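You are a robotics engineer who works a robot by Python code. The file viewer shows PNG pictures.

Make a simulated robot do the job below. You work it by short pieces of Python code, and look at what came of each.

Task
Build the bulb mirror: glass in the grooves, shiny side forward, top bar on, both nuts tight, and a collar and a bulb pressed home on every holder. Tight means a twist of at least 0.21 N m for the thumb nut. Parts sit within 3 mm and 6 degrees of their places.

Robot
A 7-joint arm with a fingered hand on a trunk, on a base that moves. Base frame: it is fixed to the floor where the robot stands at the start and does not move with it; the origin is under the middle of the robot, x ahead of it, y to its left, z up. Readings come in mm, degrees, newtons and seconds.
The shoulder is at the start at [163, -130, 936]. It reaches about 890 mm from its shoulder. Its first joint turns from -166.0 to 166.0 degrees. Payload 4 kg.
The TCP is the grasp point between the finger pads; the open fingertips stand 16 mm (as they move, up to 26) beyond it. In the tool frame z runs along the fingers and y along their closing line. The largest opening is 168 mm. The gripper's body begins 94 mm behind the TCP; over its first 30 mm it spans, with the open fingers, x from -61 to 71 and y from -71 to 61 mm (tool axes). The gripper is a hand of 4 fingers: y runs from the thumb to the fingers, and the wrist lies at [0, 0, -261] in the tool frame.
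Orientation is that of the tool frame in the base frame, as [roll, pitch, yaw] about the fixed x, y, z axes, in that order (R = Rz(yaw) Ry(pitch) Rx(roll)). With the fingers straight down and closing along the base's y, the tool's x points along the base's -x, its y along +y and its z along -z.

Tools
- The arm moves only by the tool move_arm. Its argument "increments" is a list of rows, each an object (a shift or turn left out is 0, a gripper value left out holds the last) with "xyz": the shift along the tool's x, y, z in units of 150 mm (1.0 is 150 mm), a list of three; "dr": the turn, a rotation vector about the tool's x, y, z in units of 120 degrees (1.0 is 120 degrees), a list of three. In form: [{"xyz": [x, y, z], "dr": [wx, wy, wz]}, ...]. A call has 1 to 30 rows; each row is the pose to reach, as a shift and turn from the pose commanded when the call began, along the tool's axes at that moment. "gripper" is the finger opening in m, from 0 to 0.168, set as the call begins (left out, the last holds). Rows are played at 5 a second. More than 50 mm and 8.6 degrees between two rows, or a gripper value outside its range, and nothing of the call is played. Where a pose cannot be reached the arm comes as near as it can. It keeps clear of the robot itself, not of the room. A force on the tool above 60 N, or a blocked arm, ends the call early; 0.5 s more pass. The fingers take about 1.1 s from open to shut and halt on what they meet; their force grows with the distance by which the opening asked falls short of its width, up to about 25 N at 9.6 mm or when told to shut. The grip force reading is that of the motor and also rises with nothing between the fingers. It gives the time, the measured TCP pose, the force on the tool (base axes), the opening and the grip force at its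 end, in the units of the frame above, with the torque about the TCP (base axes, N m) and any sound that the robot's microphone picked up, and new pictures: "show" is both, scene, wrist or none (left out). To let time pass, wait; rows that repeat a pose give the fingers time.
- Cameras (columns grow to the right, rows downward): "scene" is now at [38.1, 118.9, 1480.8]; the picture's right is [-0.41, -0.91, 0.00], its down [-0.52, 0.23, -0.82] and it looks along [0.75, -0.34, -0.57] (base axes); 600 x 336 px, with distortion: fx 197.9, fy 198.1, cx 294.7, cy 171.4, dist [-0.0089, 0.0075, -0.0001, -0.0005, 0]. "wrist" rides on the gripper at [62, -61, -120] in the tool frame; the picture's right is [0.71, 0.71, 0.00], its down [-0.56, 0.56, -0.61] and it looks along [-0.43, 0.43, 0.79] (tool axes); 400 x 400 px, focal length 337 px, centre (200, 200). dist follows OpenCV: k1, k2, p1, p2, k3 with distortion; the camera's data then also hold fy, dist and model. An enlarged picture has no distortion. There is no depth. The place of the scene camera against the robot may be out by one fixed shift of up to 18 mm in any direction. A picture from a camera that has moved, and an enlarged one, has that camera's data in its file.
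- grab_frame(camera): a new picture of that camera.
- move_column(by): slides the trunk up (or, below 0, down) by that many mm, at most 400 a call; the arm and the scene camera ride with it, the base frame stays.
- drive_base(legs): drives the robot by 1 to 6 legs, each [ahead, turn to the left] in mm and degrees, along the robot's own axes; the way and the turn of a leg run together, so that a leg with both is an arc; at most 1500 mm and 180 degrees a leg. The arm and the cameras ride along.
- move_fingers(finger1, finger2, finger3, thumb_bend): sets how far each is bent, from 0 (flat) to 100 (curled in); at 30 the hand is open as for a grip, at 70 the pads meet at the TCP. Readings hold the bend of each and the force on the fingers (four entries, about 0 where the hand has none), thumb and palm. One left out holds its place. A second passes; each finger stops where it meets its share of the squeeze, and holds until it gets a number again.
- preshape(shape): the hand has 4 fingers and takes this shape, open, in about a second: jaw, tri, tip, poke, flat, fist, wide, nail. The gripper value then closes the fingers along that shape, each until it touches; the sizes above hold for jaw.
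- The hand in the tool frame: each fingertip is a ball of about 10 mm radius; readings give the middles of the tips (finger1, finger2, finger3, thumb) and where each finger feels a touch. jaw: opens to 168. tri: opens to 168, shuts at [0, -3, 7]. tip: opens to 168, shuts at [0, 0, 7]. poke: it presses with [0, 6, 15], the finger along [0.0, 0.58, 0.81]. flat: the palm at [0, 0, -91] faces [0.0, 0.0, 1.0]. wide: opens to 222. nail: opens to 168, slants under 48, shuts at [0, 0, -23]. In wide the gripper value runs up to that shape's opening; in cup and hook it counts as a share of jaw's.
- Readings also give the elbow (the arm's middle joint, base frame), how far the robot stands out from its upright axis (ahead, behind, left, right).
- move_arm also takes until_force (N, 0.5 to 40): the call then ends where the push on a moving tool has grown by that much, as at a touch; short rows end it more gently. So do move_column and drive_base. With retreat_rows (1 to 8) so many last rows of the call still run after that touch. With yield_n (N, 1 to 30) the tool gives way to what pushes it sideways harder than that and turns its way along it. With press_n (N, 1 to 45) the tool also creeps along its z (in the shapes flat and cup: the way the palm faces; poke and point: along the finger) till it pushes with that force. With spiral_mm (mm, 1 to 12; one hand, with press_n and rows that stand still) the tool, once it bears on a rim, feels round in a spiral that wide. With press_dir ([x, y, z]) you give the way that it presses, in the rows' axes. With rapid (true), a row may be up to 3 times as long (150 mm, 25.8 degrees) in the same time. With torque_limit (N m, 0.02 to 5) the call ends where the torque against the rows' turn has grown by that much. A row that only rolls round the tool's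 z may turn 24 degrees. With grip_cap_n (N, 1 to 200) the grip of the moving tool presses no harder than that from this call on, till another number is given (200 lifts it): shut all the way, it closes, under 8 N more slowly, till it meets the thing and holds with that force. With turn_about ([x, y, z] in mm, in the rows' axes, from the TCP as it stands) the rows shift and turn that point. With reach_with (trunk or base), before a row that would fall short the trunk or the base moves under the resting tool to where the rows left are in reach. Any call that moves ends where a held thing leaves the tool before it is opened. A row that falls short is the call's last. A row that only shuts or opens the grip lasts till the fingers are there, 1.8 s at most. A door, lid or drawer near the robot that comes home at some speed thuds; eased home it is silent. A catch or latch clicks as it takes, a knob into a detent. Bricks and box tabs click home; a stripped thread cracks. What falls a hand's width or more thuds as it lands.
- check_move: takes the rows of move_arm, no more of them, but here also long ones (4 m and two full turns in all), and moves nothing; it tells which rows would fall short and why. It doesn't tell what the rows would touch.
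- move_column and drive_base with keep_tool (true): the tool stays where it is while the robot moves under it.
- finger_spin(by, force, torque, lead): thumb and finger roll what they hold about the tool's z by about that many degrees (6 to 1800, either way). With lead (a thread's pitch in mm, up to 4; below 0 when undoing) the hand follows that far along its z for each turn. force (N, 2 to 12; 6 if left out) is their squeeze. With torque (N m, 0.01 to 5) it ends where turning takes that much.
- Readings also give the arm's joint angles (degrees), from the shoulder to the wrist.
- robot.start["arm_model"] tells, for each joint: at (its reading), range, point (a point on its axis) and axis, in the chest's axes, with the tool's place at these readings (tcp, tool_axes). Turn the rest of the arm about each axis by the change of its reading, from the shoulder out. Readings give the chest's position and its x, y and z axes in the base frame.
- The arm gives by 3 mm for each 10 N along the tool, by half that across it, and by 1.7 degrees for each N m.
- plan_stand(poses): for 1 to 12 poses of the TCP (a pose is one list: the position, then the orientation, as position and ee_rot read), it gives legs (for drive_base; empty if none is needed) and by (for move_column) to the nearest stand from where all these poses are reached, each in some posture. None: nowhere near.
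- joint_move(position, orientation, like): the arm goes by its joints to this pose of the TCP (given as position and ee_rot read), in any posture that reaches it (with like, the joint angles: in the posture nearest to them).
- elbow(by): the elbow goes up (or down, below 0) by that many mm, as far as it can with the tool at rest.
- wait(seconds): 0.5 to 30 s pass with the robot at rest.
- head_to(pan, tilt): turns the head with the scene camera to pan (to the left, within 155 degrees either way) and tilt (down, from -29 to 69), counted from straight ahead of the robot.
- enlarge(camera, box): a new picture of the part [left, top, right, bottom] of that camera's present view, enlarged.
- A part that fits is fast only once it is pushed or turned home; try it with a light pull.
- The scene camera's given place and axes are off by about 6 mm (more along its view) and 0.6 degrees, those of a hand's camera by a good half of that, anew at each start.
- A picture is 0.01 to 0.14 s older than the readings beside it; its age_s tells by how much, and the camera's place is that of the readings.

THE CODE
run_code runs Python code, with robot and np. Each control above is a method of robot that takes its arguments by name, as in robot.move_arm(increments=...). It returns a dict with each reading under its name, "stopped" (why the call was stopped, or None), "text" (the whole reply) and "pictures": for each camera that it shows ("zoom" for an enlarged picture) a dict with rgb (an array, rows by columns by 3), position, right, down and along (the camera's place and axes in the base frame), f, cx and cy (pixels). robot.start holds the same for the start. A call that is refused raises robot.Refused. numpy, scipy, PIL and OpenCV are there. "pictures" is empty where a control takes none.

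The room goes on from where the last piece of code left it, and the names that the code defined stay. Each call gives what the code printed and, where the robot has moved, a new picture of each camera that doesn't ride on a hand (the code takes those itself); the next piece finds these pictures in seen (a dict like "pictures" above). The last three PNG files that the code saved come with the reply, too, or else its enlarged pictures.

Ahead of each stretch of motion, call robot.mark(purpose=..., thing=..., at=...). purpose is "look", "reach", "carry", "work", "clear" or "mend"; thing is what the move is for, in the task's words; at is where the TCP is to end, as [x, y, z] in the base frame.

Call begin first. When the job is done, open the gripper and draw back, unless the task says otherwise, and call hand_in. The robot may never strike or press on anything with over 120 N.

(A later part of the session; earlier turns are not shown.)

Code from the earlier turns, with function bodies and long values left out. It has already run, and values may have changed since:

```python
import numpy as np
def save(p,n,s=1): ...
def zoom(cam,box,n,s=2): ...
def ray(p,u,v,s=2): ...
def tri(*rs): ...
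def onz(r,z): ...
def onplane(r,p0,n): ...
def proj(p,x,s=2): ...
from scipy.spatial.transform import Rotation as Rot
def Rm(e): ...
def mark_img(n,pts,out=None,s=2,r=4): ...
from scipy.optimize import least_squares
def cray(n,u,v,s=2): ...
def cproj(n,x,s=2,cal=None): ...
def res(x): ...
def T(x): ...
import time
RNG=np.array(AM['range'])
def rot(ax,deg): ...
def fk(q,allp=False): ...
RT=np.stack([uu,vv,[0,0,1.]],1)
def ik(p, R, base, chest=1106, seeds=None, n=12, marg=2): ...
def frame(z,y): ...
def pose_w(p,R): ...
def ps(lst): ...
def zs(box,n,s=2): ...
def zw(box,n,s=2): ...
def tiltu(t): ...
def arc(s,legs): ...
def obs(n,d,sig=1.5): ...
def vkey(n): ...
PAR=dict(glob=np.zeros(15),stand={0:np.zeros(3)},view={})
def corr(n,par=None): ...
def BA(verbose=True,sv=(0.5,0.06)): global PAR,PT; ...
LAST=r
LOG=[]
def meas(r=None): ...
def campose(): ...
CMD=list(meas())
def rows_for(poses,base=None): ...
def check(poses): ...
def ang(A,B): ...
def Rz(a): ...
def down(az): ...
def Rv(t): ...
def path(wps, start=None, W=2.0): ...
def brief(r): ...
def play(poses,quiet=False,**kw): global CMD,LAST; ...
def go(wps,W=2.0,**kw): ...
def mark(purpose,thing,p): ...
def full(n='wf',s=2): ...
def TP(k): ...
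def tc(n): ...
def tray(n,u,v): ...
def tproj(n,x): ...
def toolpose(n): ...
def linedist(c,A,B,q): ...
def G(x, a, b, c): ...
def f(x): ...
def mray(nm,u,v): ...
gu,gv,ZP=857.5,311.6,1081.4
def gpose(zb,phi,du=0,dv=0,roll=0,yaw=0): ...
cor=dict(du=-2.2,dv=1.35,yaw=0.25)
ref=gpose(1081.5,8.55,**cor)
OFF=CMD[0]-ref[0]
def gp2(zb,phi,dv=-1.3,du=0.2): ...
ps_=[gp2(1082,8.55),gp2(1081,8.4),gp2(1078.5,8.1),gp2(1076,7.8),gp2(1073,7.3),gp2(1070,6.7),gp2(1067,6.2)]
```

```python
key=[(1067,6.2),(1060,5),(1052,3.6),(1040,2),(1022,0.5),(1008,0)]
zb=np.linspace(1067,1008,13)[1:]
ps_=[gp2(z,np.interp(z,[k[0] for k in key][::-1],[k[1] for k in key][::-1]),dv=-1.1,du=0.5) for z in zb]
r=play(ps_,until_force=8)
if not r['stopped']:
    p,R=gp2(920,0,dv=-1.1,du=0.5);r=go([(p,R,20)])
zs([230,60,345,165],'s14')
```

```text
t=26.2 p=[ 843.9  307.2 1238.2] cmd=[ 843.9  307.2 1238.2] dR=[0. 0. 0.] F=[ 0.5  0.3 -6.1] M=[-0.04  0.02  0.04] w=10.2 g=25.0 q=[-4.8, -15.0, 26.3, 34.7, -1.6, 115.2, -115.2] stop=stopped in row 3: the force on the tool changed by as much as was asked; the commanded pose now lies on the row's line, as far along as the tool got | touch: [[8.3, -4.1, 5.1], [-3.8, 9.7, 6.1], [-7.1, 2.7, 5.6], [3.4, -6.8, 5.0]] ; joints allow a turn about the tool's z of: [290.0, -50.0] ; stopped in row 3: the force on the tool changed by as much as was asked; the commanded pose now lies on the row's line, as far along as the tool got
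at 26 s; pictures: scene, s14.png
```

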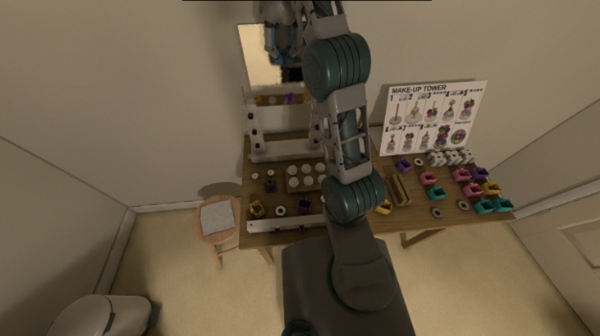

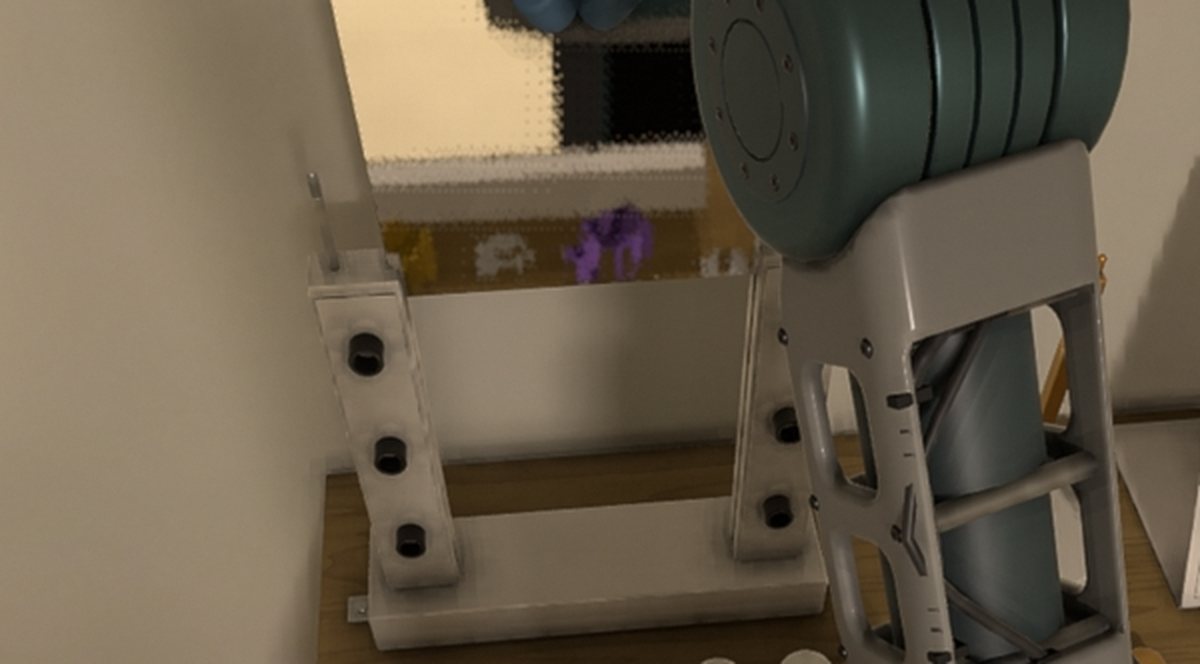

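```python
Rvert=gp2(1000,0)[1];print(np.degrees(Rot.from_matrix(CMD[1]@down(270).T).as_rotvec()),np.degrees(Rot.from_matrix(Rvert@down(270).T).as_rotvec()),gp2(1000,0,dv=-1.1,du=.5)[0])
Rh0=Rv(-np.degrees(-Rot.from_matrix(Rvert@down(270).T).as_rotvec()[1]))@Rvert
def hp(z,phi,t): return np.array([858.6-0.1*t-2.85*phi,CMD[0][1],z]),Rv(t)@Rh0
key=[(1238,3.2,7.3),(1232,1.8,7.1),(1222,0.7,5.8),(1205,0,3),(1185,0,0)]
for k in key:
    e,q=ik(*hp(*k),(238.5,171,-1.1),seeds=[np.array(LAST['joint angles'])],marg=0.2);print(k,round(e,1),q.round(1))
print(check([hp(*k) for k in key]))
```

```text
[ 0.57627078 -3.95751736  0.2360973 ] [0.32419874 0.55457099 0.48562511] [ 858.67205169  308.20797954 1175.94302312]
(1238, 3.2, 7.3) 0.0 [   4.3  -27.4   27.9   31.7   -6.1  113.6 -108. ]
(1232, 1.8, 7.1) 0.0 [   3.6  -26.3   27.5   33.9   -6.1  112.  -108.4]
(1222, 0.7, 5.8) 0.0 [   2.   -23.8   27.4   36.3   -4.9  110.8 -110.3]
(1205, 0, 3) 0.0 [  -5.4  -13.3   26.1   42.1   -1.9  108.8 -116.1]
(1185, 0, 0) 2.8 [  -5.5  -13.1   29.3   41.1    1.   110.1 -118.9]
every row is in reach
fingertips at the last pose, as now bent (base frame): [[897.0, -20.0, 1178.0], [904.0, -2.0, 1178.0], [919.0, -9.0, 1179.0], [914.0, -24.0, 1179.0]]
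at 26 s; pictures: scene
```

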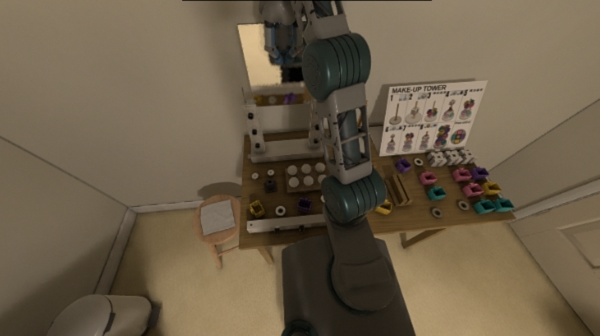

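```python
key=[(1238,4.0,4.8),(1237,3.0,5.6),(1234,2.0,5.6),(1229,1.2,5.0),(1224,0.7,4.3),(1219,0.4,3.5),(1214,0.2,2.7),(1209,0,2),(1204,0,1.2),(1199,0,0.6),(1194,0,0.2),(1189,0,0),(1184,0,0)]
ps_=[hp(*k) for k in key];print(check(ps_).split('\n')[0])
r=play(ps_,until_force=8)
if not r['stopped']:
    p,R=hp(1095,0,0);r=go([(p,R,18)])
zs([230,60,345,165],'s14')
```

```text
every row is in reach
t=29.5 p=[ 857.8  306.2 1185. ] cmd=[ 858.6  307.2 1184. ] dR=[-0.2  0.4 -0.1] F=[ 0.9  0.5 -6.6] M=[ 0.02 -0.03 -0.03] w=9.6 g=24.6 q=[-5.8, -12.8, 26.5, 46.2, 0.9, 107.6, -118.8] stop=None | touch: [[9.4, -4.0, 6.0], [-3.9, 8.9, 5.5], [-6.9, 2.4, 4.9], [3.4, -6.8, 4.6]] ; joints allow a turn about the tool's z of: [300.0, -60.0]
t=31.4 p=[ 856.5  305.7 1096.4] cmd=[ 858.6  307.2 1095. ] dR=[-0.3  0.1  0.1] F=[ 9.3  3.4 -0.8] M=[-0.02 -0.04 -0.05] w=9.6 g=24.9 q=[15.5, -45.8, 29.1, 60.5, 26.6, 90.4, -133.0] stop=None | touch: [[9.6, -4.9, 5.7], [-3.9, 9.2, 5.5], [-6.7, 2.8, 4.4], [2.5, -7.2, 4.8]] ; joints allow a turn about the tool's z of: [350.0, -100.0]
at 31 s; pictures: scene, s14.png
```

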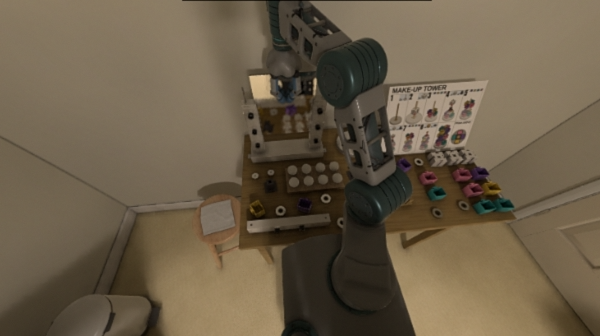

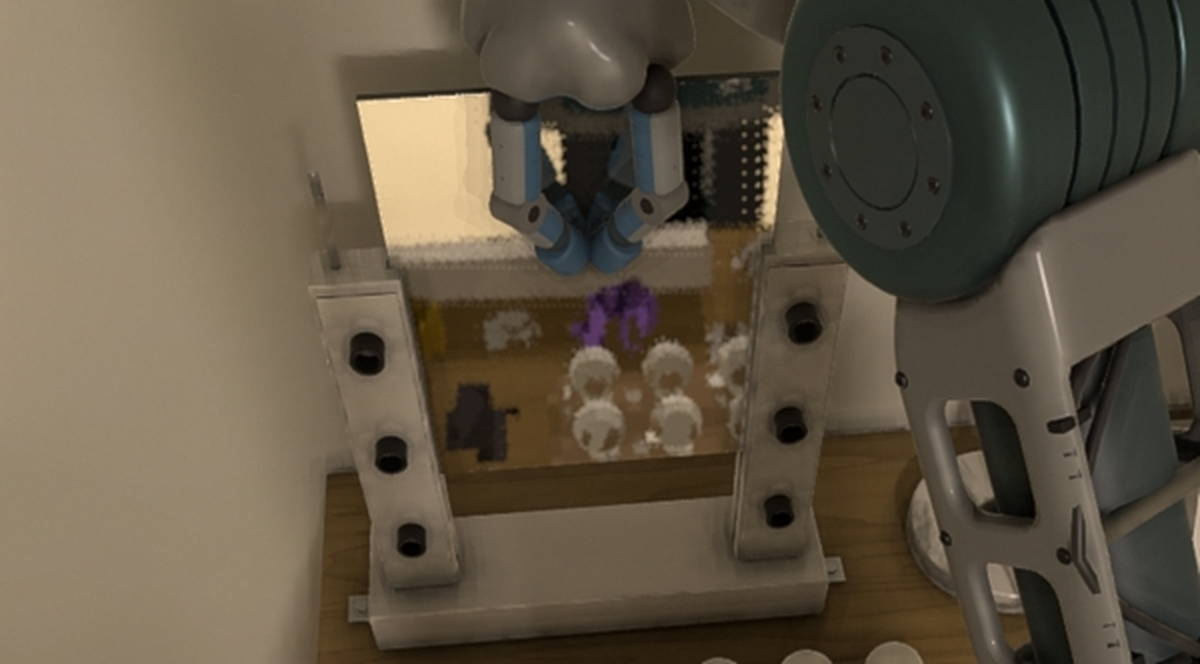

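```python
R=CMD[1];p=CMD[0]+[2.2,1.2,0]
r=go([([p[0],p[1],1085],R,10),([p[0],p[1],1008],R,20)])
r=play([([p[0],p[1],z],R) for z in (1004,1001,998,995,992,989)],until_force=7)
zs([230,60,345,165],'s14')
```

```text
t=33.4 p=[ 856.9  307.7 1008.1] cmd=[ 860.8  308.4 1008. ] dR=[-0.3  0.5  0. ] F=[ 1.6  1.7 -4.7] M=[ 0.01  0.03 -0.08] w=9.8 g=24.8 q=[42.7, -78.7, 54.1, 35.8, 36.3, 90.6, -137.0] stop=None | touch: [[8.9, -3.6, 6.0], [-4.1, 8.9, 5.3], [-7.0, 3.6, 4.3], [2.6, -6.8, 4.9]] ; joints allow a turn about the tool's z of: [350.0, -130.0]
t=34.9 p=[857.7 307.7 999.3] cmd=[857.7 307.7 999.3] dR=[0. 0. 0.] F=[ 2.9  0.1 -5.6] M=[ 0.   -0.01 -0.02] w=9.8 g=25.3 q=[44.2, -80.3, 56.2, 33.6, 36.4, 90.6, -136.9] stop=stopped in row 5: the force on the tool changed by as much as was asked; the commanded pose now lies on the row's line, as far along as the tool got | touch: [[8.6, -3.8, 5.6], [-4.4, 9.5, 5.5], [-7.2, 3.1, 4.8], [2.9, -6.7, 6.2]] ; joints allow a turn about the tool's z of: [350.0, -130.0] ; stopped in row 5: the force on the tool changed by as much as was asked; the commanded pose now lies on the row's line, as far along as the tool got
at 35 s; pictures: scene, s14.png
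```

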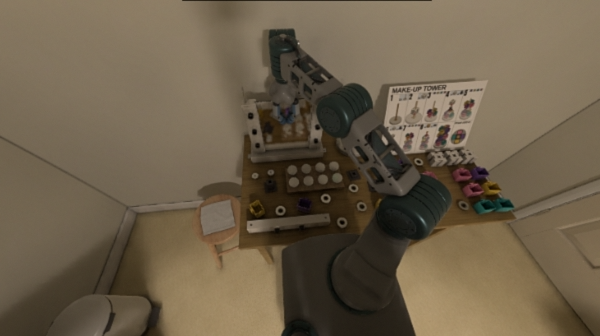

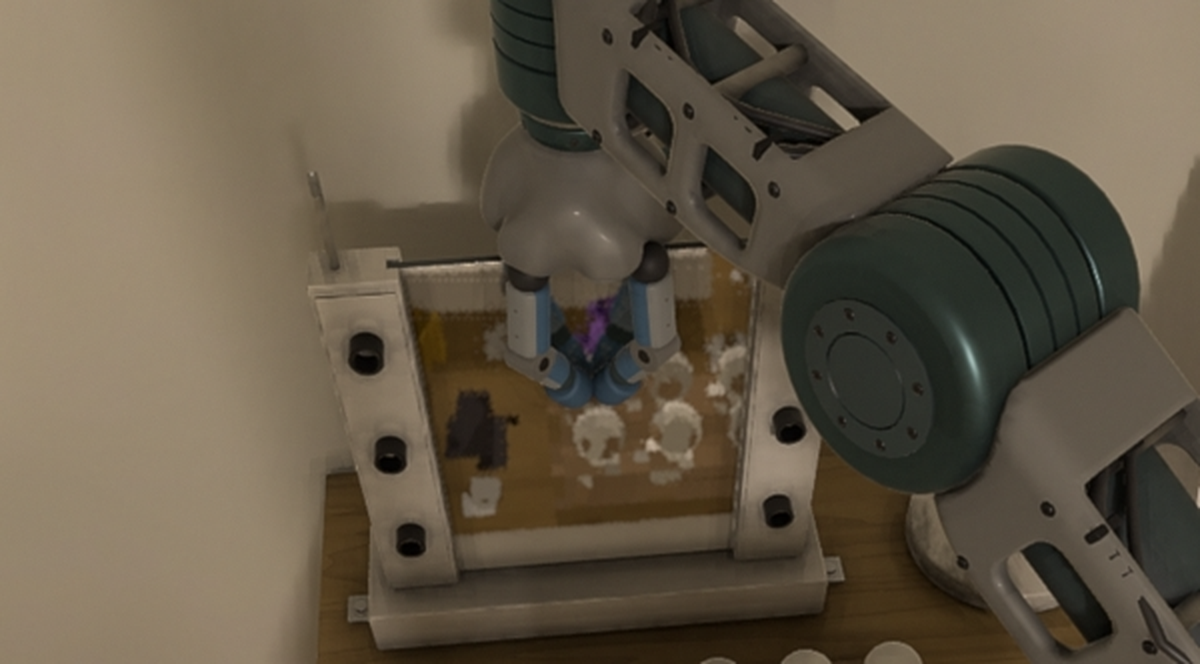

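```python
zb_=TP('barholeL')[2];ZT=783.3
print('bar',TP('barholeL').round(1),TP('barholeR').round(1),[TP(k).round(1) for k in('bar_tfl','bar_tbl','bar_tfr','bar_tbr')])
uf=(TP('bar_tfl')[0]+TP('bar_tfr')[0])/2
for n,q in [('s1',(326,631)),('s1',(531,612)),('b',(367,559)),('b',(587,550)),('q',(339,494)),('q',(507,533))]: print('holder',onplane(tray(n,*q),[uf-15.5,0,0],[1,0,0]))
print('purple',[onz(tray('s1',*q),ZT+32) for q in [(491,416),(591,449),(613,378),(514,351)]])
print('yellow',[onz(tray('s1',*q),ZT+32) for q in [(140,488),(219,446),(166,370),(99,407)]])
mark('clear','glass',[857.7,307.7,1125])
p=CMD[0].copy();R=CMD[1]
r=play([(p+[0,0,-1],R)],gripper=0.05)
BARR=down(270.3)
ps_=path([(p+[0,0,128],R,40),([780,325,1122],BARR,45),([509,374,905],BARR,45)]);print(check(ps_).split('\n')[0])
mark('reach','top bar',[509,374,815])
r=play(ps_,gripper=0.076)
full('w12');zs([225,75,360,245],'s15')
```

```text
bar [510.6 468.9 825. ] [508.6 198.1 825.1] [array([495.6, 483.4, 825.1]), array([525. , 483.3, 825.1]), array([494. , 184.3, 825.2]), array([523. , 183.6, 825.1])]
holder [479.3 378.1 816.5]
holder [479.3 289.3 813. ]
holder [479.3 377.2 805.5]
holder [479.3 287.7 804.4]
holder [479.3 377.2 809.3]
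holder [479.3 287.7 808.4]
purple [array([571.2, 296.6, 815.3]), array([550.2, 252.8, 815.3]), array([584.3, 237.4, 815.3]), array([603.1, 282. , 815.3])]
yellow [array([553. , 458.2, 815.3]), array([569.5, 422.3, 815.3]), array([610.5, 446.4, 815.3]), array([594.8, 477.4, 815.3])]
t=37.1 p=[857.7 307.5 998.9] cmd=[857.7 307.7 998.3] dR=[ 0.1 -0.1  0.2] F=[0.6 0.3 0.2] M=[-0.02  0.02 -0.03] w=49.9 g=0.1 q=[44.3, -80.3, 56.5, 33.3, 36.3, 90.7, -136.9] stop=None | joints allow a turn about the tool's z of: [350.0, -130.0]
every row is in reach
t=40.7 p=[507.  372.2 905.9] cmd=[509. 374. 905.] dR=[ 0.4 -0.2  0.4] F=[-0.1 -0.5 -0.3] M=[ 0.01 -0.02 -0.03] w=76.0 g=0.0 q=[44.7, -119.9, 16.9, 119.5, 0.1, 43.3, -61.6] stop=None | joints allow a turn about the tool's z of: [240.0, -110.0]
at 41 s; pictures: scene, w12.png, s15.png
```

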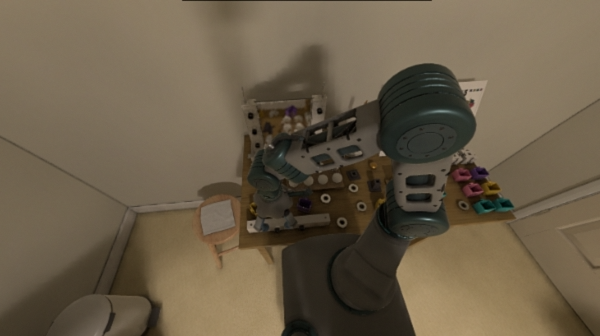

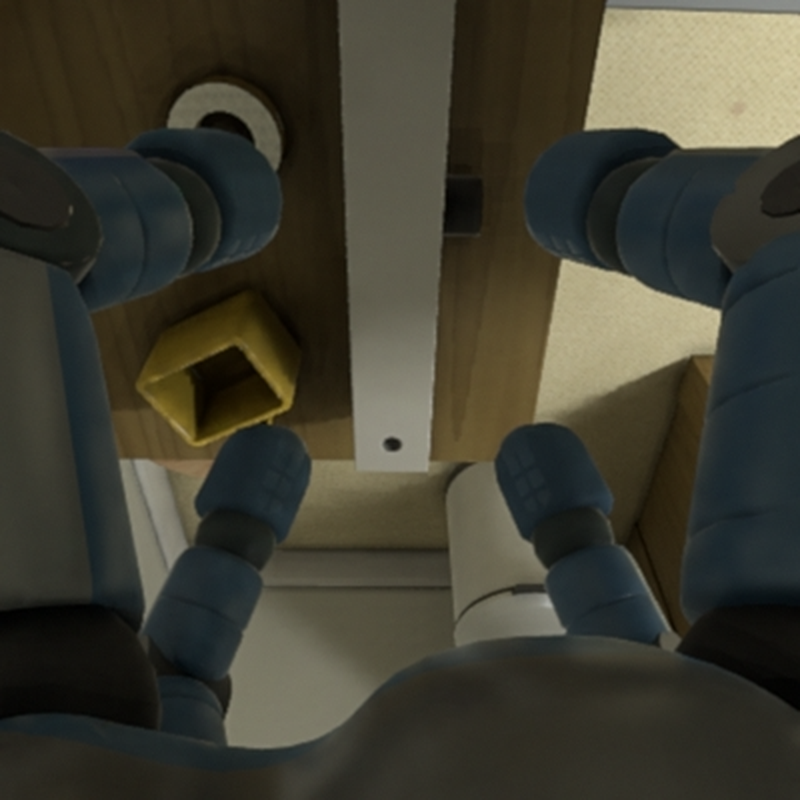

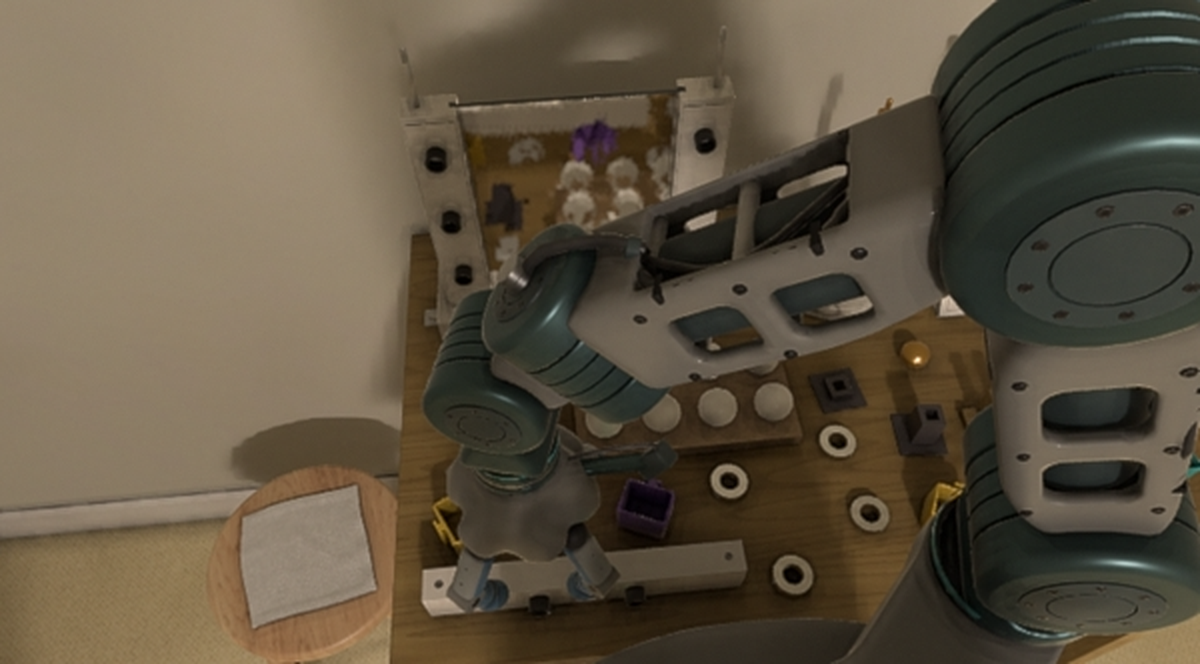

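```python
import re,json
def sync(n=10,verbose=True,L=900):
    global CMD
    rs=np.random.RandomState(1);D=[]
    for i in range(n):
        s=rs.normal(size=3);s*=L/np.linalg.norm(s)*(1 if i%2 else rs.uniform(.3,1));w=rs.normal(size=3);w*=rs.uniform(60,170)/np.linalg.norm(w)
        t=robot.check_move(increments=[{'xyz':list(map(float,s/150)),'dr':list(map(float,w/120))}])['text']
        D.append((s,Rot.from_rotvec(np.radians(w)).as_matrix(),np.array(json.loads(re.search(r'base frame\): (\[\[.*\]\])',t).group(1)))@RT))
    p0,R0=meas()
    def f(x):
        R=Rot.from_rotvec(np.radians(x[3:6])).as_matrix()@R0;tp=x[6:].reshape(4,3)
        return np.concatenate([(x[:3]+(s+tp@W.T)@R.T-F).ravel() for s,W,F in D])
    s=least_squares(f,np.r_[p0,0,0,0,np.ravel(LAST['fingertips'])])
    R=Rot.from_rotvec(np.radians(s.x[3:6])).as_matrix()@R0
    if verbose: print('sync',s.x[:3].round(2),'was',np.round(CMD[0],2),'dR',np.degrees(Rot.from_matrix(R@CMD[1].T).as_rotvec()).round(2),'meas-cmd',(p0-s.x[:3]).round(2),(-s.x[3:6]).round(2),'rms',np.sqrt((s.fun**2).mean()).round(2))
    CMD=[s.x[:3].copy(),R];return s.x[6:].reshape(4,3)
t0=time.time();print(sync().round(1));print(time.time()-t0)
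zw([150,170,250,270],'w13');zw([70,20,270,220],'w14')
```

```text
sync [508.75 372.88 904.35] was [509. 374. 905.] dR [ 0.07 -0.15  0.21] meas-cmd [-1.71 -0.64  1.55] [ 0.28 -0.06  0.19] rms 0.26
[[ 47.1   0.1   6.9]
 [  0.1  47.9   7.2]
 [-48.1  -0.1   7. ]
 [ -0.1 -48.1   7.1]]
5.172534942626953
at 41 s; pictures: scene, w13.png, w14.png
```

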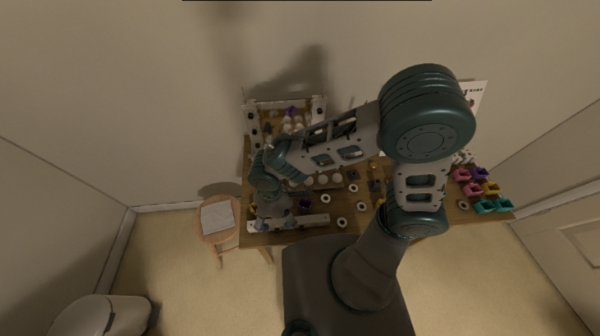

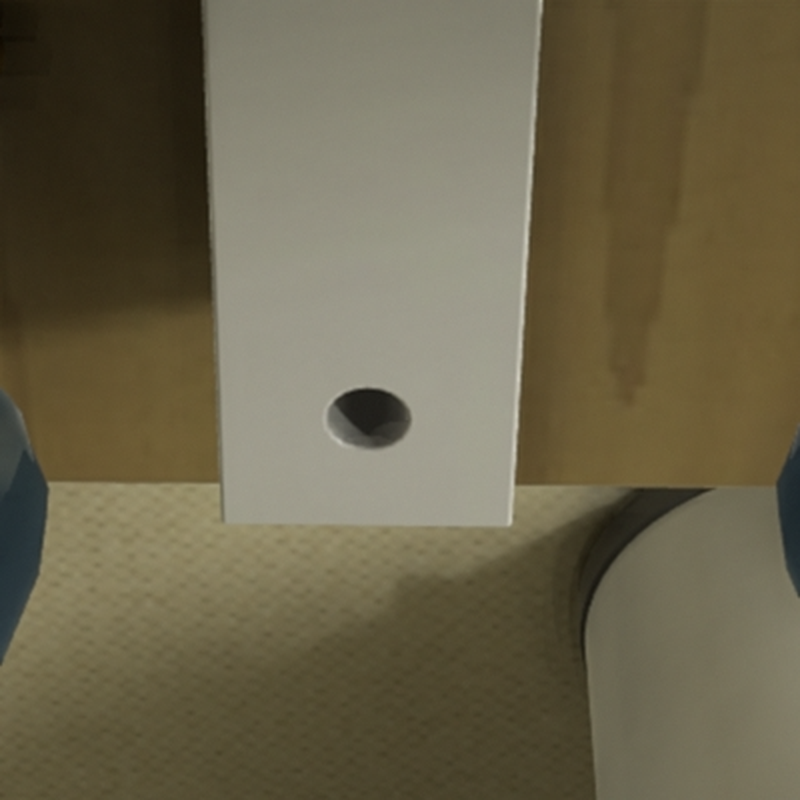

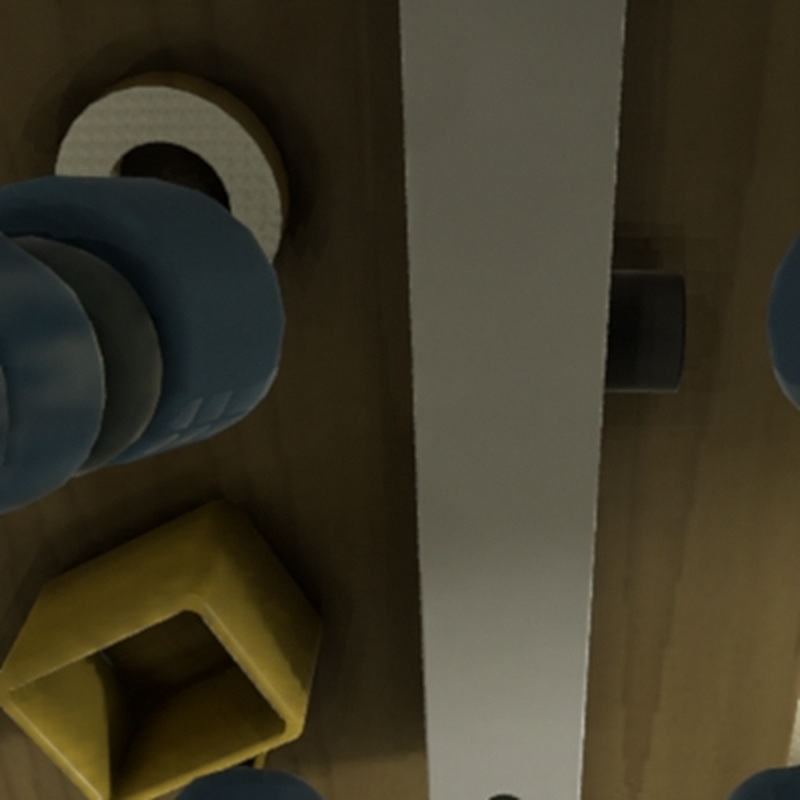

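```python
obs('w13',dict(barholeL=(368,418),bar_tbl=(221,523),bar_tfl=(513,526)),3)
SD=BA(sv=(0.7,0.08))
for k in ['barholeL','barholeR','bar_tfl','bar_tbl','studL','studR','base_r','colE','pR_fr']: print(k,TP(k).round(1),SD[k].round(1))
print('holder',[onz(tray('w14',*q),804) for q in [(684,271),(684,393),(610,332)]])
print('hole',[onz(tray('w13',*q),TP('barholeL')[2]) for q in [(324,418),(412,418)]])
print('collar',[onz(tray('w14',*q),TP('colE')[2]) for q in [(56,165),(160,86),(282,220),(160,142),(230,205)]])
print(PAR['view'][vkey('w13')].round(2),toolpose('w13')[0])
```

```text
glob [ -2.01   2.83   2.46  -0.54  -0.14  -0.14  -0.91   0.76  -0.1   -0.3    0.06   0.14  -0.77   7.37 -10.46] 
sd [2.86 2.46 3.26 0.12 0.14 0.13 1.19 1.63 2.25 0.1  0.12 0.14 2.68 3.44 3.96] {0: array([ 0.46357773, -0.15314273,  0.06154557])} rms 0.42
worst [(('bar_tfr', 'f'), 4.0), (('colA', 'q'), 1.9), (('bar_tfr', 'b'), 1.6), (('colE', 's1'), 1.6), (('tray_tfr', 'b'), 1.3), (('hR3', 's3'), 1.2)]
barholeL [510.4 466.8 825.1] [1.4 2.1 3.1]
barholeR [508.8 196.6 825.1] [1.1 1.5 3.1]
bar_tfl [495.5 481.4 825.1] [1.5 2.1 3.1]
bar_tbl [525.3 481.5 825. ] [1.5 2.1 3.1]
studL [ 857.5  445.2 1137.2] [2.3 2.4 2.8]
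studR [ 857.7  175.4 1137.2] [2.1 1.9 2.8]
base_r [817.2 145.7 783.3] [2.1 1.8 3.6]
colE [568.  360.5 789.8] [1.4 1.9 3.2]
pR_fr [ 842.9  160.7 1080.9] [2.  1.9 2.9]
holder [array([481.2, 366.1, 804. ]), array([479.4, 387.6, 804. ]), array([492.9, 376.6, 804. ])]
hole [array([514.7, 466.8, 825.1]), array([506. , 466.7, 825.1])]
collar [array([585.9, 354.5, 789.8]), array([566.6, 342. , 789.8]), array([549. , 363.2, 789.8]), array([567.9, 350.6, 789.8]), array([557.6, 360.7, 789.8])]
[-0.1   0.33  0.04 -0.02 -0.01 -0.  ] [507.59774886 372.9915429  903.97191078]
at 41 s; pictures: none, as the robot has not moved
```

```python
def play(poses,quiet=False,**kw):
    global CMD,LAST
    for i in range(0,len(poses),30):
        ch=poses[i:i+30]
        r=robot.move_arm(increments=rows_for(ch),**kw);LAST=r
        odd=r['stopped'] or any(k in kw for k in('press_n','yield_n','spiral_mm')) or 'short' in r['text']
        CMD=[np.array(ch[-1][0],float),ch[-1][1]]
        if odd: sync(n=8,verbose=False)
        LOG.append((r['clock'],CMD[0].copy(),meas(r)[0],r['joint angles']))
        if not quiet: brief(r)
        if r['stopped'] or 'short' in r['text']: break
    return r
def brief(r):
    p,R=meas(r)
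    s=f"t={r['clock']} cmd={np.round(CMD[0],1)} dp={(p-CMD[0]).round(1)} dR={np.degrees(Rot.from_matrix(R@CMD[1].T).as_rotvec()).round(1)} F={(RT.T@np.array(r['wrist_force'])).round(1)} M={(RT.T@np.array(r['wrist_torque'])).round(2)} w={r['width']} ff={r['finger forces']} q={np.round(r['joint angles']).astype(int)}"
    known=('clock','position','ee_rot','wrist_force','wrist_torque','width','gripper_force','shape','bend','finger forces','fingertips','joint angles','elbow','trunk travel','robot x','stands out','chest','head pan','joints allow')
    ex=[l for l in r['text'].split('\n') if not l.startswith(known)]
    print(s,*(['|',' ; '.join(ex)] if ex else []))
BARR=down(269.66);pb=np.array([510.1,376.7,817])
r=go([([510.1,376.7,860],BARR,30),(pb,BARR,20)])
r=play([(pb,BARR)]*2,gripper=0.0)
print(r['fingertips'])
mark('carry','top bar',[857.6,355.3,1115])
r=go([(pb+[0,0,30],BARR,15)])
print(r['fingertips']);zs([235,195,345,245],'s16');full('w15')
```

```text
t=42.2 cmd=[510.1 376.7 817. ] dp=[0.9 0.1 0.3] dR=[-0.1  0.1  0.1] F=[-0.1  0.2  0.1] M=[0.01 0.   0.  ] w=76.0 ff=[0.0, 0.0, 0.1, 0.0, 0.0, 0.0] q=[  42 -118   31  120    0   28  -60]
t=44.1 cmd=[510.1 376.7 817. ] dp=[ 1.2 -0.3  0. ] dR=[-0.1  0.   0.1] F=[-0.4  1.3 -0.2] M=[-0.04  0.    0.  ] w=43.9 ff=[23.4, 22.2, 20.4, 0.0, 25.5, 0.1] q=[  42 -118   31  120    0   28  -60] | mean force: [-0.01, -0.01, 0.05] ; touch: [[27.0, -4.2, 5.2], [-3.5, 25.2, 6.5], [-25.4, 3.9, 6.2], [3.9, -24.6, 5.7]]
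[[30.8, -0.7, 5.5], [-0.5, 30.0, 6.4], [-29.1, 0.5, 6.1], [0.0, -28.2, 6.4]]
t=45.3 cmd=[510.1 376.7 847. ] dp=[0.4 2.  1.5] dR=[ 0.1 -0.   0.1] F=[ 0.4  0.3 -2.3] M=[ 0.13 -0.05 -0.01] w=44.1 ff=[23.7, 23.2, 21.8, 0.1, 25.1, 0.0] q=[  42 -118   26  121    0   33  -60] | touch: [[27.6, -4.1, 6.0], [-3.4, 25.3, 6.1], [-24.7, 3.7, 4.4], [4.4, -23.2, 6.1]]
[[30.8, -0.7, 5.5], [-0.5, 30.0, 6.4], [-28.8, -0.5, 5.0], [0.0, -28.2, 6.4]]
at 45 s; pictures: scene, s16.png, w15.png
```

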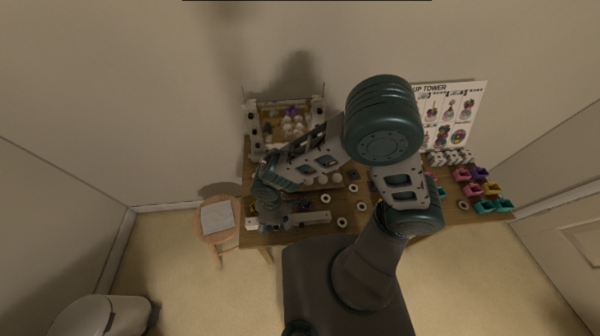

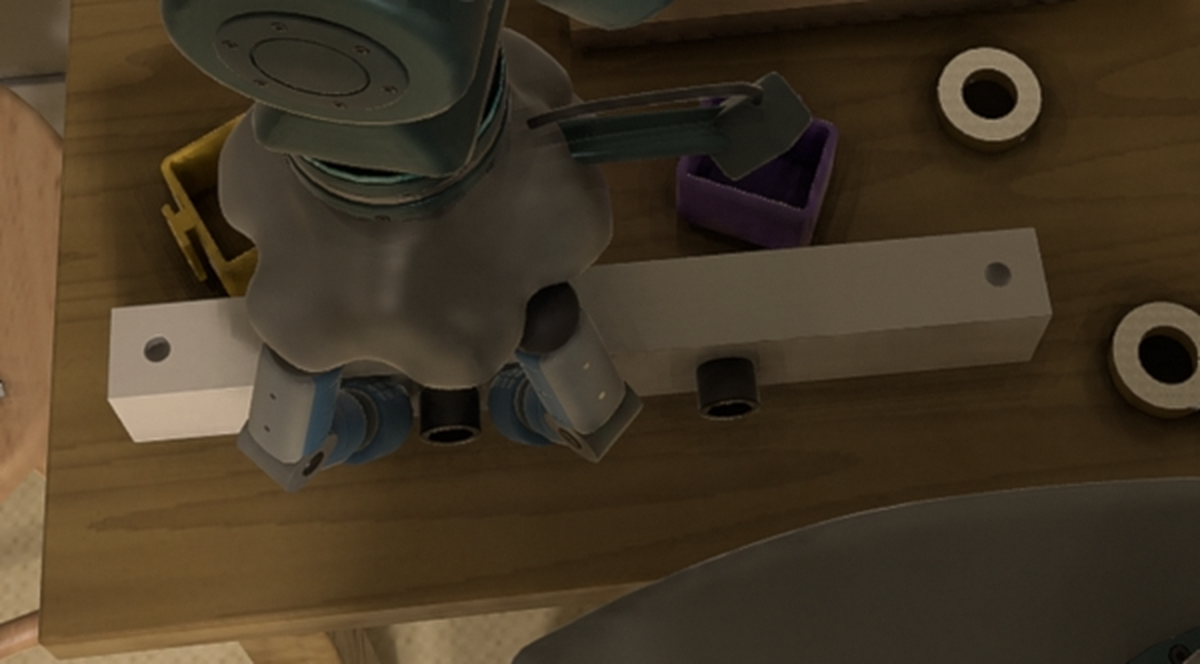

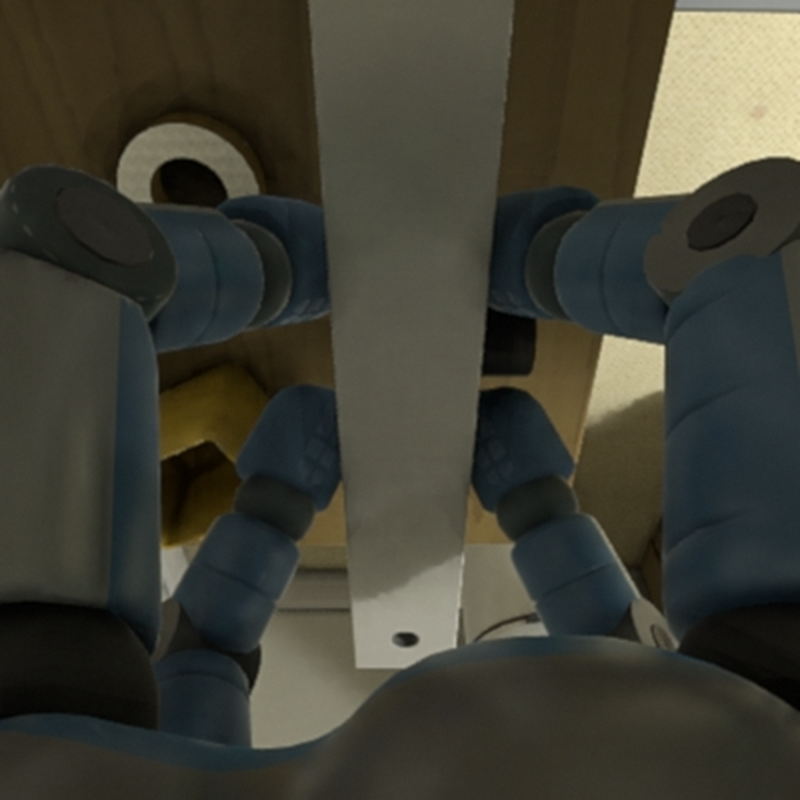

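```python
def fit_rigid(model,ob,x0,prior=None):
    C={n:tc(n) for n in {o[1] for o in ob}}
    def f(x):
        R=Rot.from_rotvec(np.radians(x[3:6])).as_matrix()
        r=[(proj(C[n],x[:3]+R@np.array(model[k]))-q)/sg for k,n,q,sg in ob]
        if prior is not None: r.append((x-np.array(x0))/np.array(prior))
        return np.concatenate(r)
    s=least_squares(f,x0);print('fit',s.x.round(2),'res',s.fun.round(1),'sd',np.sqrt(np.diag(np.linalg.inv(s.jac.T@s.jac))).round(2));return s.x[:3],Rot.from_rotvec(np.radians(s.x[3:6])).as_matrix()
BM=dict(hL=(0,135.1,0),hR=(0,-135.1,0),tbl=(14.8,149.6,0),tfl=(-14.8,149.6,0),bfl=(-14.8,149.6,-41.8),tbr=(14.8,-149.6,0),tfr=(-14.8,-149.6,0),bfr=(-14.8,-149.6,-41.8))
ob=[(k,'s16',q,2) for k,q in dict(hL=(156,349),hR=(997,274),tbl=(112,308),tfl=(108,399),bfl=(134,441),tbr=(1034,228),tfr=(1051,314),bfr=(1030,359)).items()]+[('hL','w15',(405,639),4),('tbl','w15',(356,668),4)]
bp,bR=fit_rigid(BM,ob,[509.6,331.7,855.1,0,0,-0.34],[3,3,1,1,2,1])
BREL=(bR.T@(CMD[0]-bp),bR.T@CMD[1])
sc=(TP('studL')+TP('studR'))/2;syaw=-np.degrees(np.arctan2(*(TP('studL')-TP('studR'))[:2]));print(sc,syaw)
def bpose(zbot,du=0,dv=0,yaw=0,roll=0,phi=0):
    R=Rz(syaw+yaw)@rot([1,0,0],roll)@Rv(phi);return np.array([sc[0]+du,sc[1]+dv,zbot+41.8])+R@BREL[0],R@BREL[1]
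p,R=bpose(1146)
ps_=path([([600,372,950],BARR,45),([780,358,1180],R,45),(p,R,25)],W=2.0);print(p,check(ps_).split('\n')[0]);print(np.array([q[0] for q in ps_[-6:]]).round(0))
```

```text
fit [509.88 332.3  855.8    0.87   0.19  -0.33] res [ 0.4  0.5  0.4  0.3  0.1  0.6  0.3  0.6 -0.3  0.2 -0.6 -0.1 -0.1  0.1  0.  -0.3 -1.8  0.5 -1.7  0.1  0.1  0.2  0.7  0.9  0.1  0. ] sd [0.33 0.36 0.64 0.39 0.74 0.16]
[ 857.62432259  310.29630734 1137.21642356] 0.039964859893233874
[ 857.58575657  354.55355357 1178.32871491] would fall short: row 10, 11, 12, 13 (row 10: the arm can't take that pose from this posture; short by 19.0 mm and 0.0 degrees; another posture of the arm reaches the last pose; with reach_with the robot looks for a place from which the rows are in reach)
[[ 758.  360. 1152.]
 [ 785.  358. 1174.]
 [ 809.  357. 1179.]
 [ 834.  356. 1179.]
 [ 851.  355. 1178.]
 [ 858.  355. 1178.]]
at 45 s; pictures: scene
```

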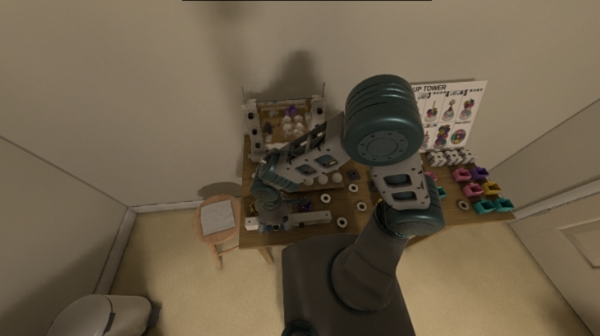

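```python
for name,w in [('slow',[([600,372,950],BARR,40),([780,358,1180],R,25),(p,R,10)]),
  ('high first',[([600,372,950],BARR,40),([660,365,1200],R,35),([780,358,1200],R,25),(p,R,15)]),
  ('tilt',[([600,372,950],BARR,45),([740,358,1190],Rv(4)@R,40),(p,R,15)]),
  ('right',[([620,340,950],BARR,45),([760,250,1190],R,40),([800,354,1185],R,30),(p,R,15)])]:
    ps_=path(w);print(name,len(ps_),check(ps_).split('\n')[0][:230])
print(ik(p,R,(238.5,171,-1.1),seeds=[np.array([-10,-10,26,46,0,107,-118.])],marg=0.5))
for q1 in (30,20,10,0,-10,-20):
    j2=np.array([298.5,170])+166*np.array([np.cos(np.radians(-q1-1.1)),np.sin(np.radians(-q1-1.1))]);print(q1,np.hypot(np.linalg.norm(p[:2]-j2),p[2]+261-1106.4).round(1))
```

```text
slow 25 would fall short: row 14, 15, 16, 17, 18 (row 14: the arm can't take that pose from this posture; short by 7.0 mm and 0.0 degrees; another posture of the arm reaches the last pose; with reach_with the robot looks for a place from 
high first 23 would fall short: row 11, 12, 13, 14, 15, 16, 17, 18, 19, 20 (row 11: the arm can't take that pose from this posture; short by 30.0 mm and 0.0 degrees; another posture of the arm reaches the last pose; with reach_with the robot lo
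tilt 20 would fall short: row 10, 11, 12, 13, 14, 15, 16, 17, 18, 19, 20 (row 10: the arm can't take that pose from this posture; short by 5.0 mm and 0.0 degrees; another posture of the arm reaches the last pose; with reach_with the robot
right 21 would fall short: row 11, 12, 13, 14, 15, 16, 17 (row 11: the arm can't take that pose from this posture; short by 15.0 mm and 0.0 degrees; another posture of the arm reaches the last pose; with reach_with the robot looks for a pl
(np.float64(6.906081015149185e-09), array([  -6.93255087,  -17.32710611,   32.86245741,   37.01927646,   -2.52392687,  110.29756475, -109.49086238]))
30 598.1
20 577.9
10 561.0
0 548.3
-10 540.5
-20 538.1
at 45 s; pictures: scene
```

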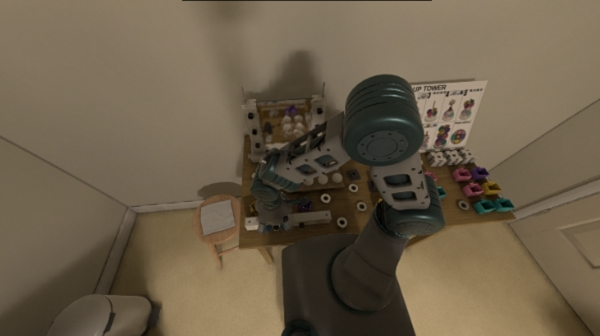

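```python
def base_now():
    c=RT.T@np.array(LAST['chest position']);ax=RT.T@np.array(LAST['chest axes'][0]);return (c[0],c[1],np.degrees(np.arctan2(ax[1],ax[0]))),c[2]
BASE,CH=base_now();print(BASE,CH)
def fkT(q,allp=False):
    a,b,pts=fk(q,True);Rb=Rz(BASE[2]);o=np.array([BASE[0],BASE[1],CH])
    return (o+Rb@a,Rb@b,o+pts@Rb.T) if allp else (o+Rb@a,Rb@b)
def ikq(p,R,q1=None,seed=None,q5=0):
    # solution near seed, with a weak pull of q1 and q5
    seed=np.array(seed if seed is not None else LAST['joint angles'],float)
    def f(q):
        a,b=fkT(q);r=[a-p,200*Rot.from_matrix(b.T@R).as_rotvec()]
        r.append([0.05*(q[0]-q1)] if q1 is not None else [0.02*(q[4]-q5)]);r.append([0.002*(q[4]-q5)])
        return np.concatenate(r)
    s=least_squares(f,np.clip(seed,RNG[:,0]+.6,RNG[:,1]-.6),bounds=(RNG[:,0]+.5,RNG[:,1]-.5),max_nfev=300)
    return s.x,np.linalg.norm(s.fun[:6])
pre=p+[-45,0,8]
qt,e=ikq(pre,R,q1=-8,seed=[-7,-17,33,37,-2.5,110,-109.5]);print(qt.round(1),e)
q0=np.array(LAST['joint angles'])
for s in np.linspace(0,1,11):
    a,b,pts=fkT(q0+s*(qt-q0),True);Rb=b@BREL[1].T;c=a-Rb@BREL[0]
    print(a.round(0),'barL',(c+Rb@[0,150,-42]).round(0),'barR',(c+Rb@[0,-150,-42]).round(0),'shoulder',pts[2].round(0))
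```

```text
(np.float64(238.79848956194988), np.float64(171.28751087843884), np.float64(-1.1002833859736698)) 1106.8
[  -8.   -18.2   18.5   57.8   -3.6  103.9 -106.4] 1.7201472363864664e-05
[510. 378. 848.] barL [510. 484. 817.] barR [509. 184. 812.] shoulder [ 420.   57. 1107.]
[553. 402. 874.] barL [553. 508. 844.] barR [552. 208. 838.] shoulder [ 429.   68. 1107.]
[597. 420. 903.] barL [597. 526. 873.] barR [595. 226. 867.] shoulder [ 438.   79. 1107.]
[640. 431. 935.] barL [640. 538. 905.] barR [638. 238. 899.] shoulder [ 445.   92. 1107.]
[681. 437. 969.] barL [681. 543. 939.] barR [680. 243. 932.] shoulder [ 451.  105. 1107.]
[ 718.  436. 1005.] barL [718. 542. 974.] barR [717. 242. 968.] shoulder [ 456.  118. 1107.]
[ 751.  428. 1041.] barL [ 751.  535. 1011.] barR [ 750.  235. 1004.] shoulder [ 460.  132. 1107.]
[ 778.  416. 1078.] barL [ 777.  522. 1047.] barR [ 778.  222. 1042.] shoulder [ 463.  147. 1107.]
[ 797.  399. 1115.] barL [ 797.  505. 1084.] barR [ 798.  205. 1080.] shoulder [ 464.  161. 1107.]
[ 809.  378. 1151.] barL [ 809.  484. 1119.] barR [ 809.  184. 1117.] shoulder [ 465.  176. 1107.]
[ 813.  355. 1186.] barL [ 813.  460. 1154.] barR [ 813.  160. 1154.] shoulder [ 464.  190. 1107.]
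at 45 s; pictures: none, as the robot has not moved
```

```python
def jmove(p,R,like):
    global CMD,LAST
    w=pose_w(p,R);r=robot.joint_move(position=[float(a) for a in w[:3]],orientation=[float(a) for a in w[3:]],like=[float(a) for a in like]);LAST=r
    CMD=[np.array(p,float),R];sync(n=8,verbose=False);brief(r);return r
r=go([([570,374,950],BARR,45)])
pre=p+[-65,0,8];qt,e=ikq(pre,R,q1=-10,seed=qt)
r=jmove(pre,R,qt)
ps_=path([(p,R,22)]);print(check(ps_).split('\n')[0])
```

```text
t=46.8 cmd=[570. 374. 950.] dp=[ 0.4 -1.2  1.4] dR=[ 0.1 -0.   0.1] F=[-1.2 -0.3 -3.4] M=[0.13 0.03 0.01] w=44.2 ff=[24.2, 24.7, 23.3, 0.0, 25.9, 0.0] q=[  41 -106   13  113    0   53  -70] | touch: [[27.5, -4.4, 6.2], [-3.9, 27.0, 6.5], [-25.2, 4.0, 5.1], [3.7, -24.0, 5.8]]
t=49.8 cmd=[ 792.7  354.6 1187.9] dp=[ 0.2  0.7 -1.3] dR=[0.2 0.2 0.1] F=[-0.4  0.4 -2.4] M=[ 0.09 -0.02 -0.01] w=44.2 ff=[26.3, 25.9, 25.0, 0.1, 27.0, 0.0] q=[ -10  -17   13   66   -3  102 -106] | touch: [[26.2, -3.2, 5.1], [-3.5, 25.8, 6.2], [-25.6, 3.5, 5.0], [3.6, -25.3, 6.7]]
every row is in reach
at 50 s; pictures: scene
```

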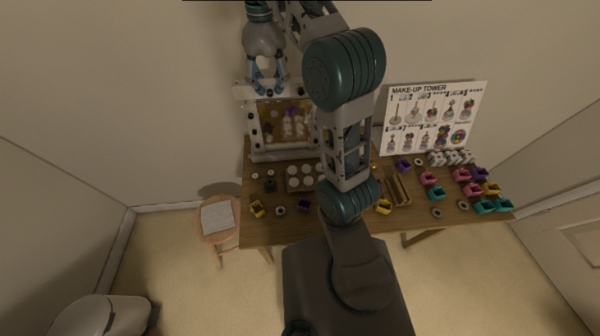

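```python
full('w16');zw([60,220,260,400],'w17');zs([222,70,322,110],'s17')
```

```text
at 50 s; pictures: w16.png, w17.png, s17.png
```

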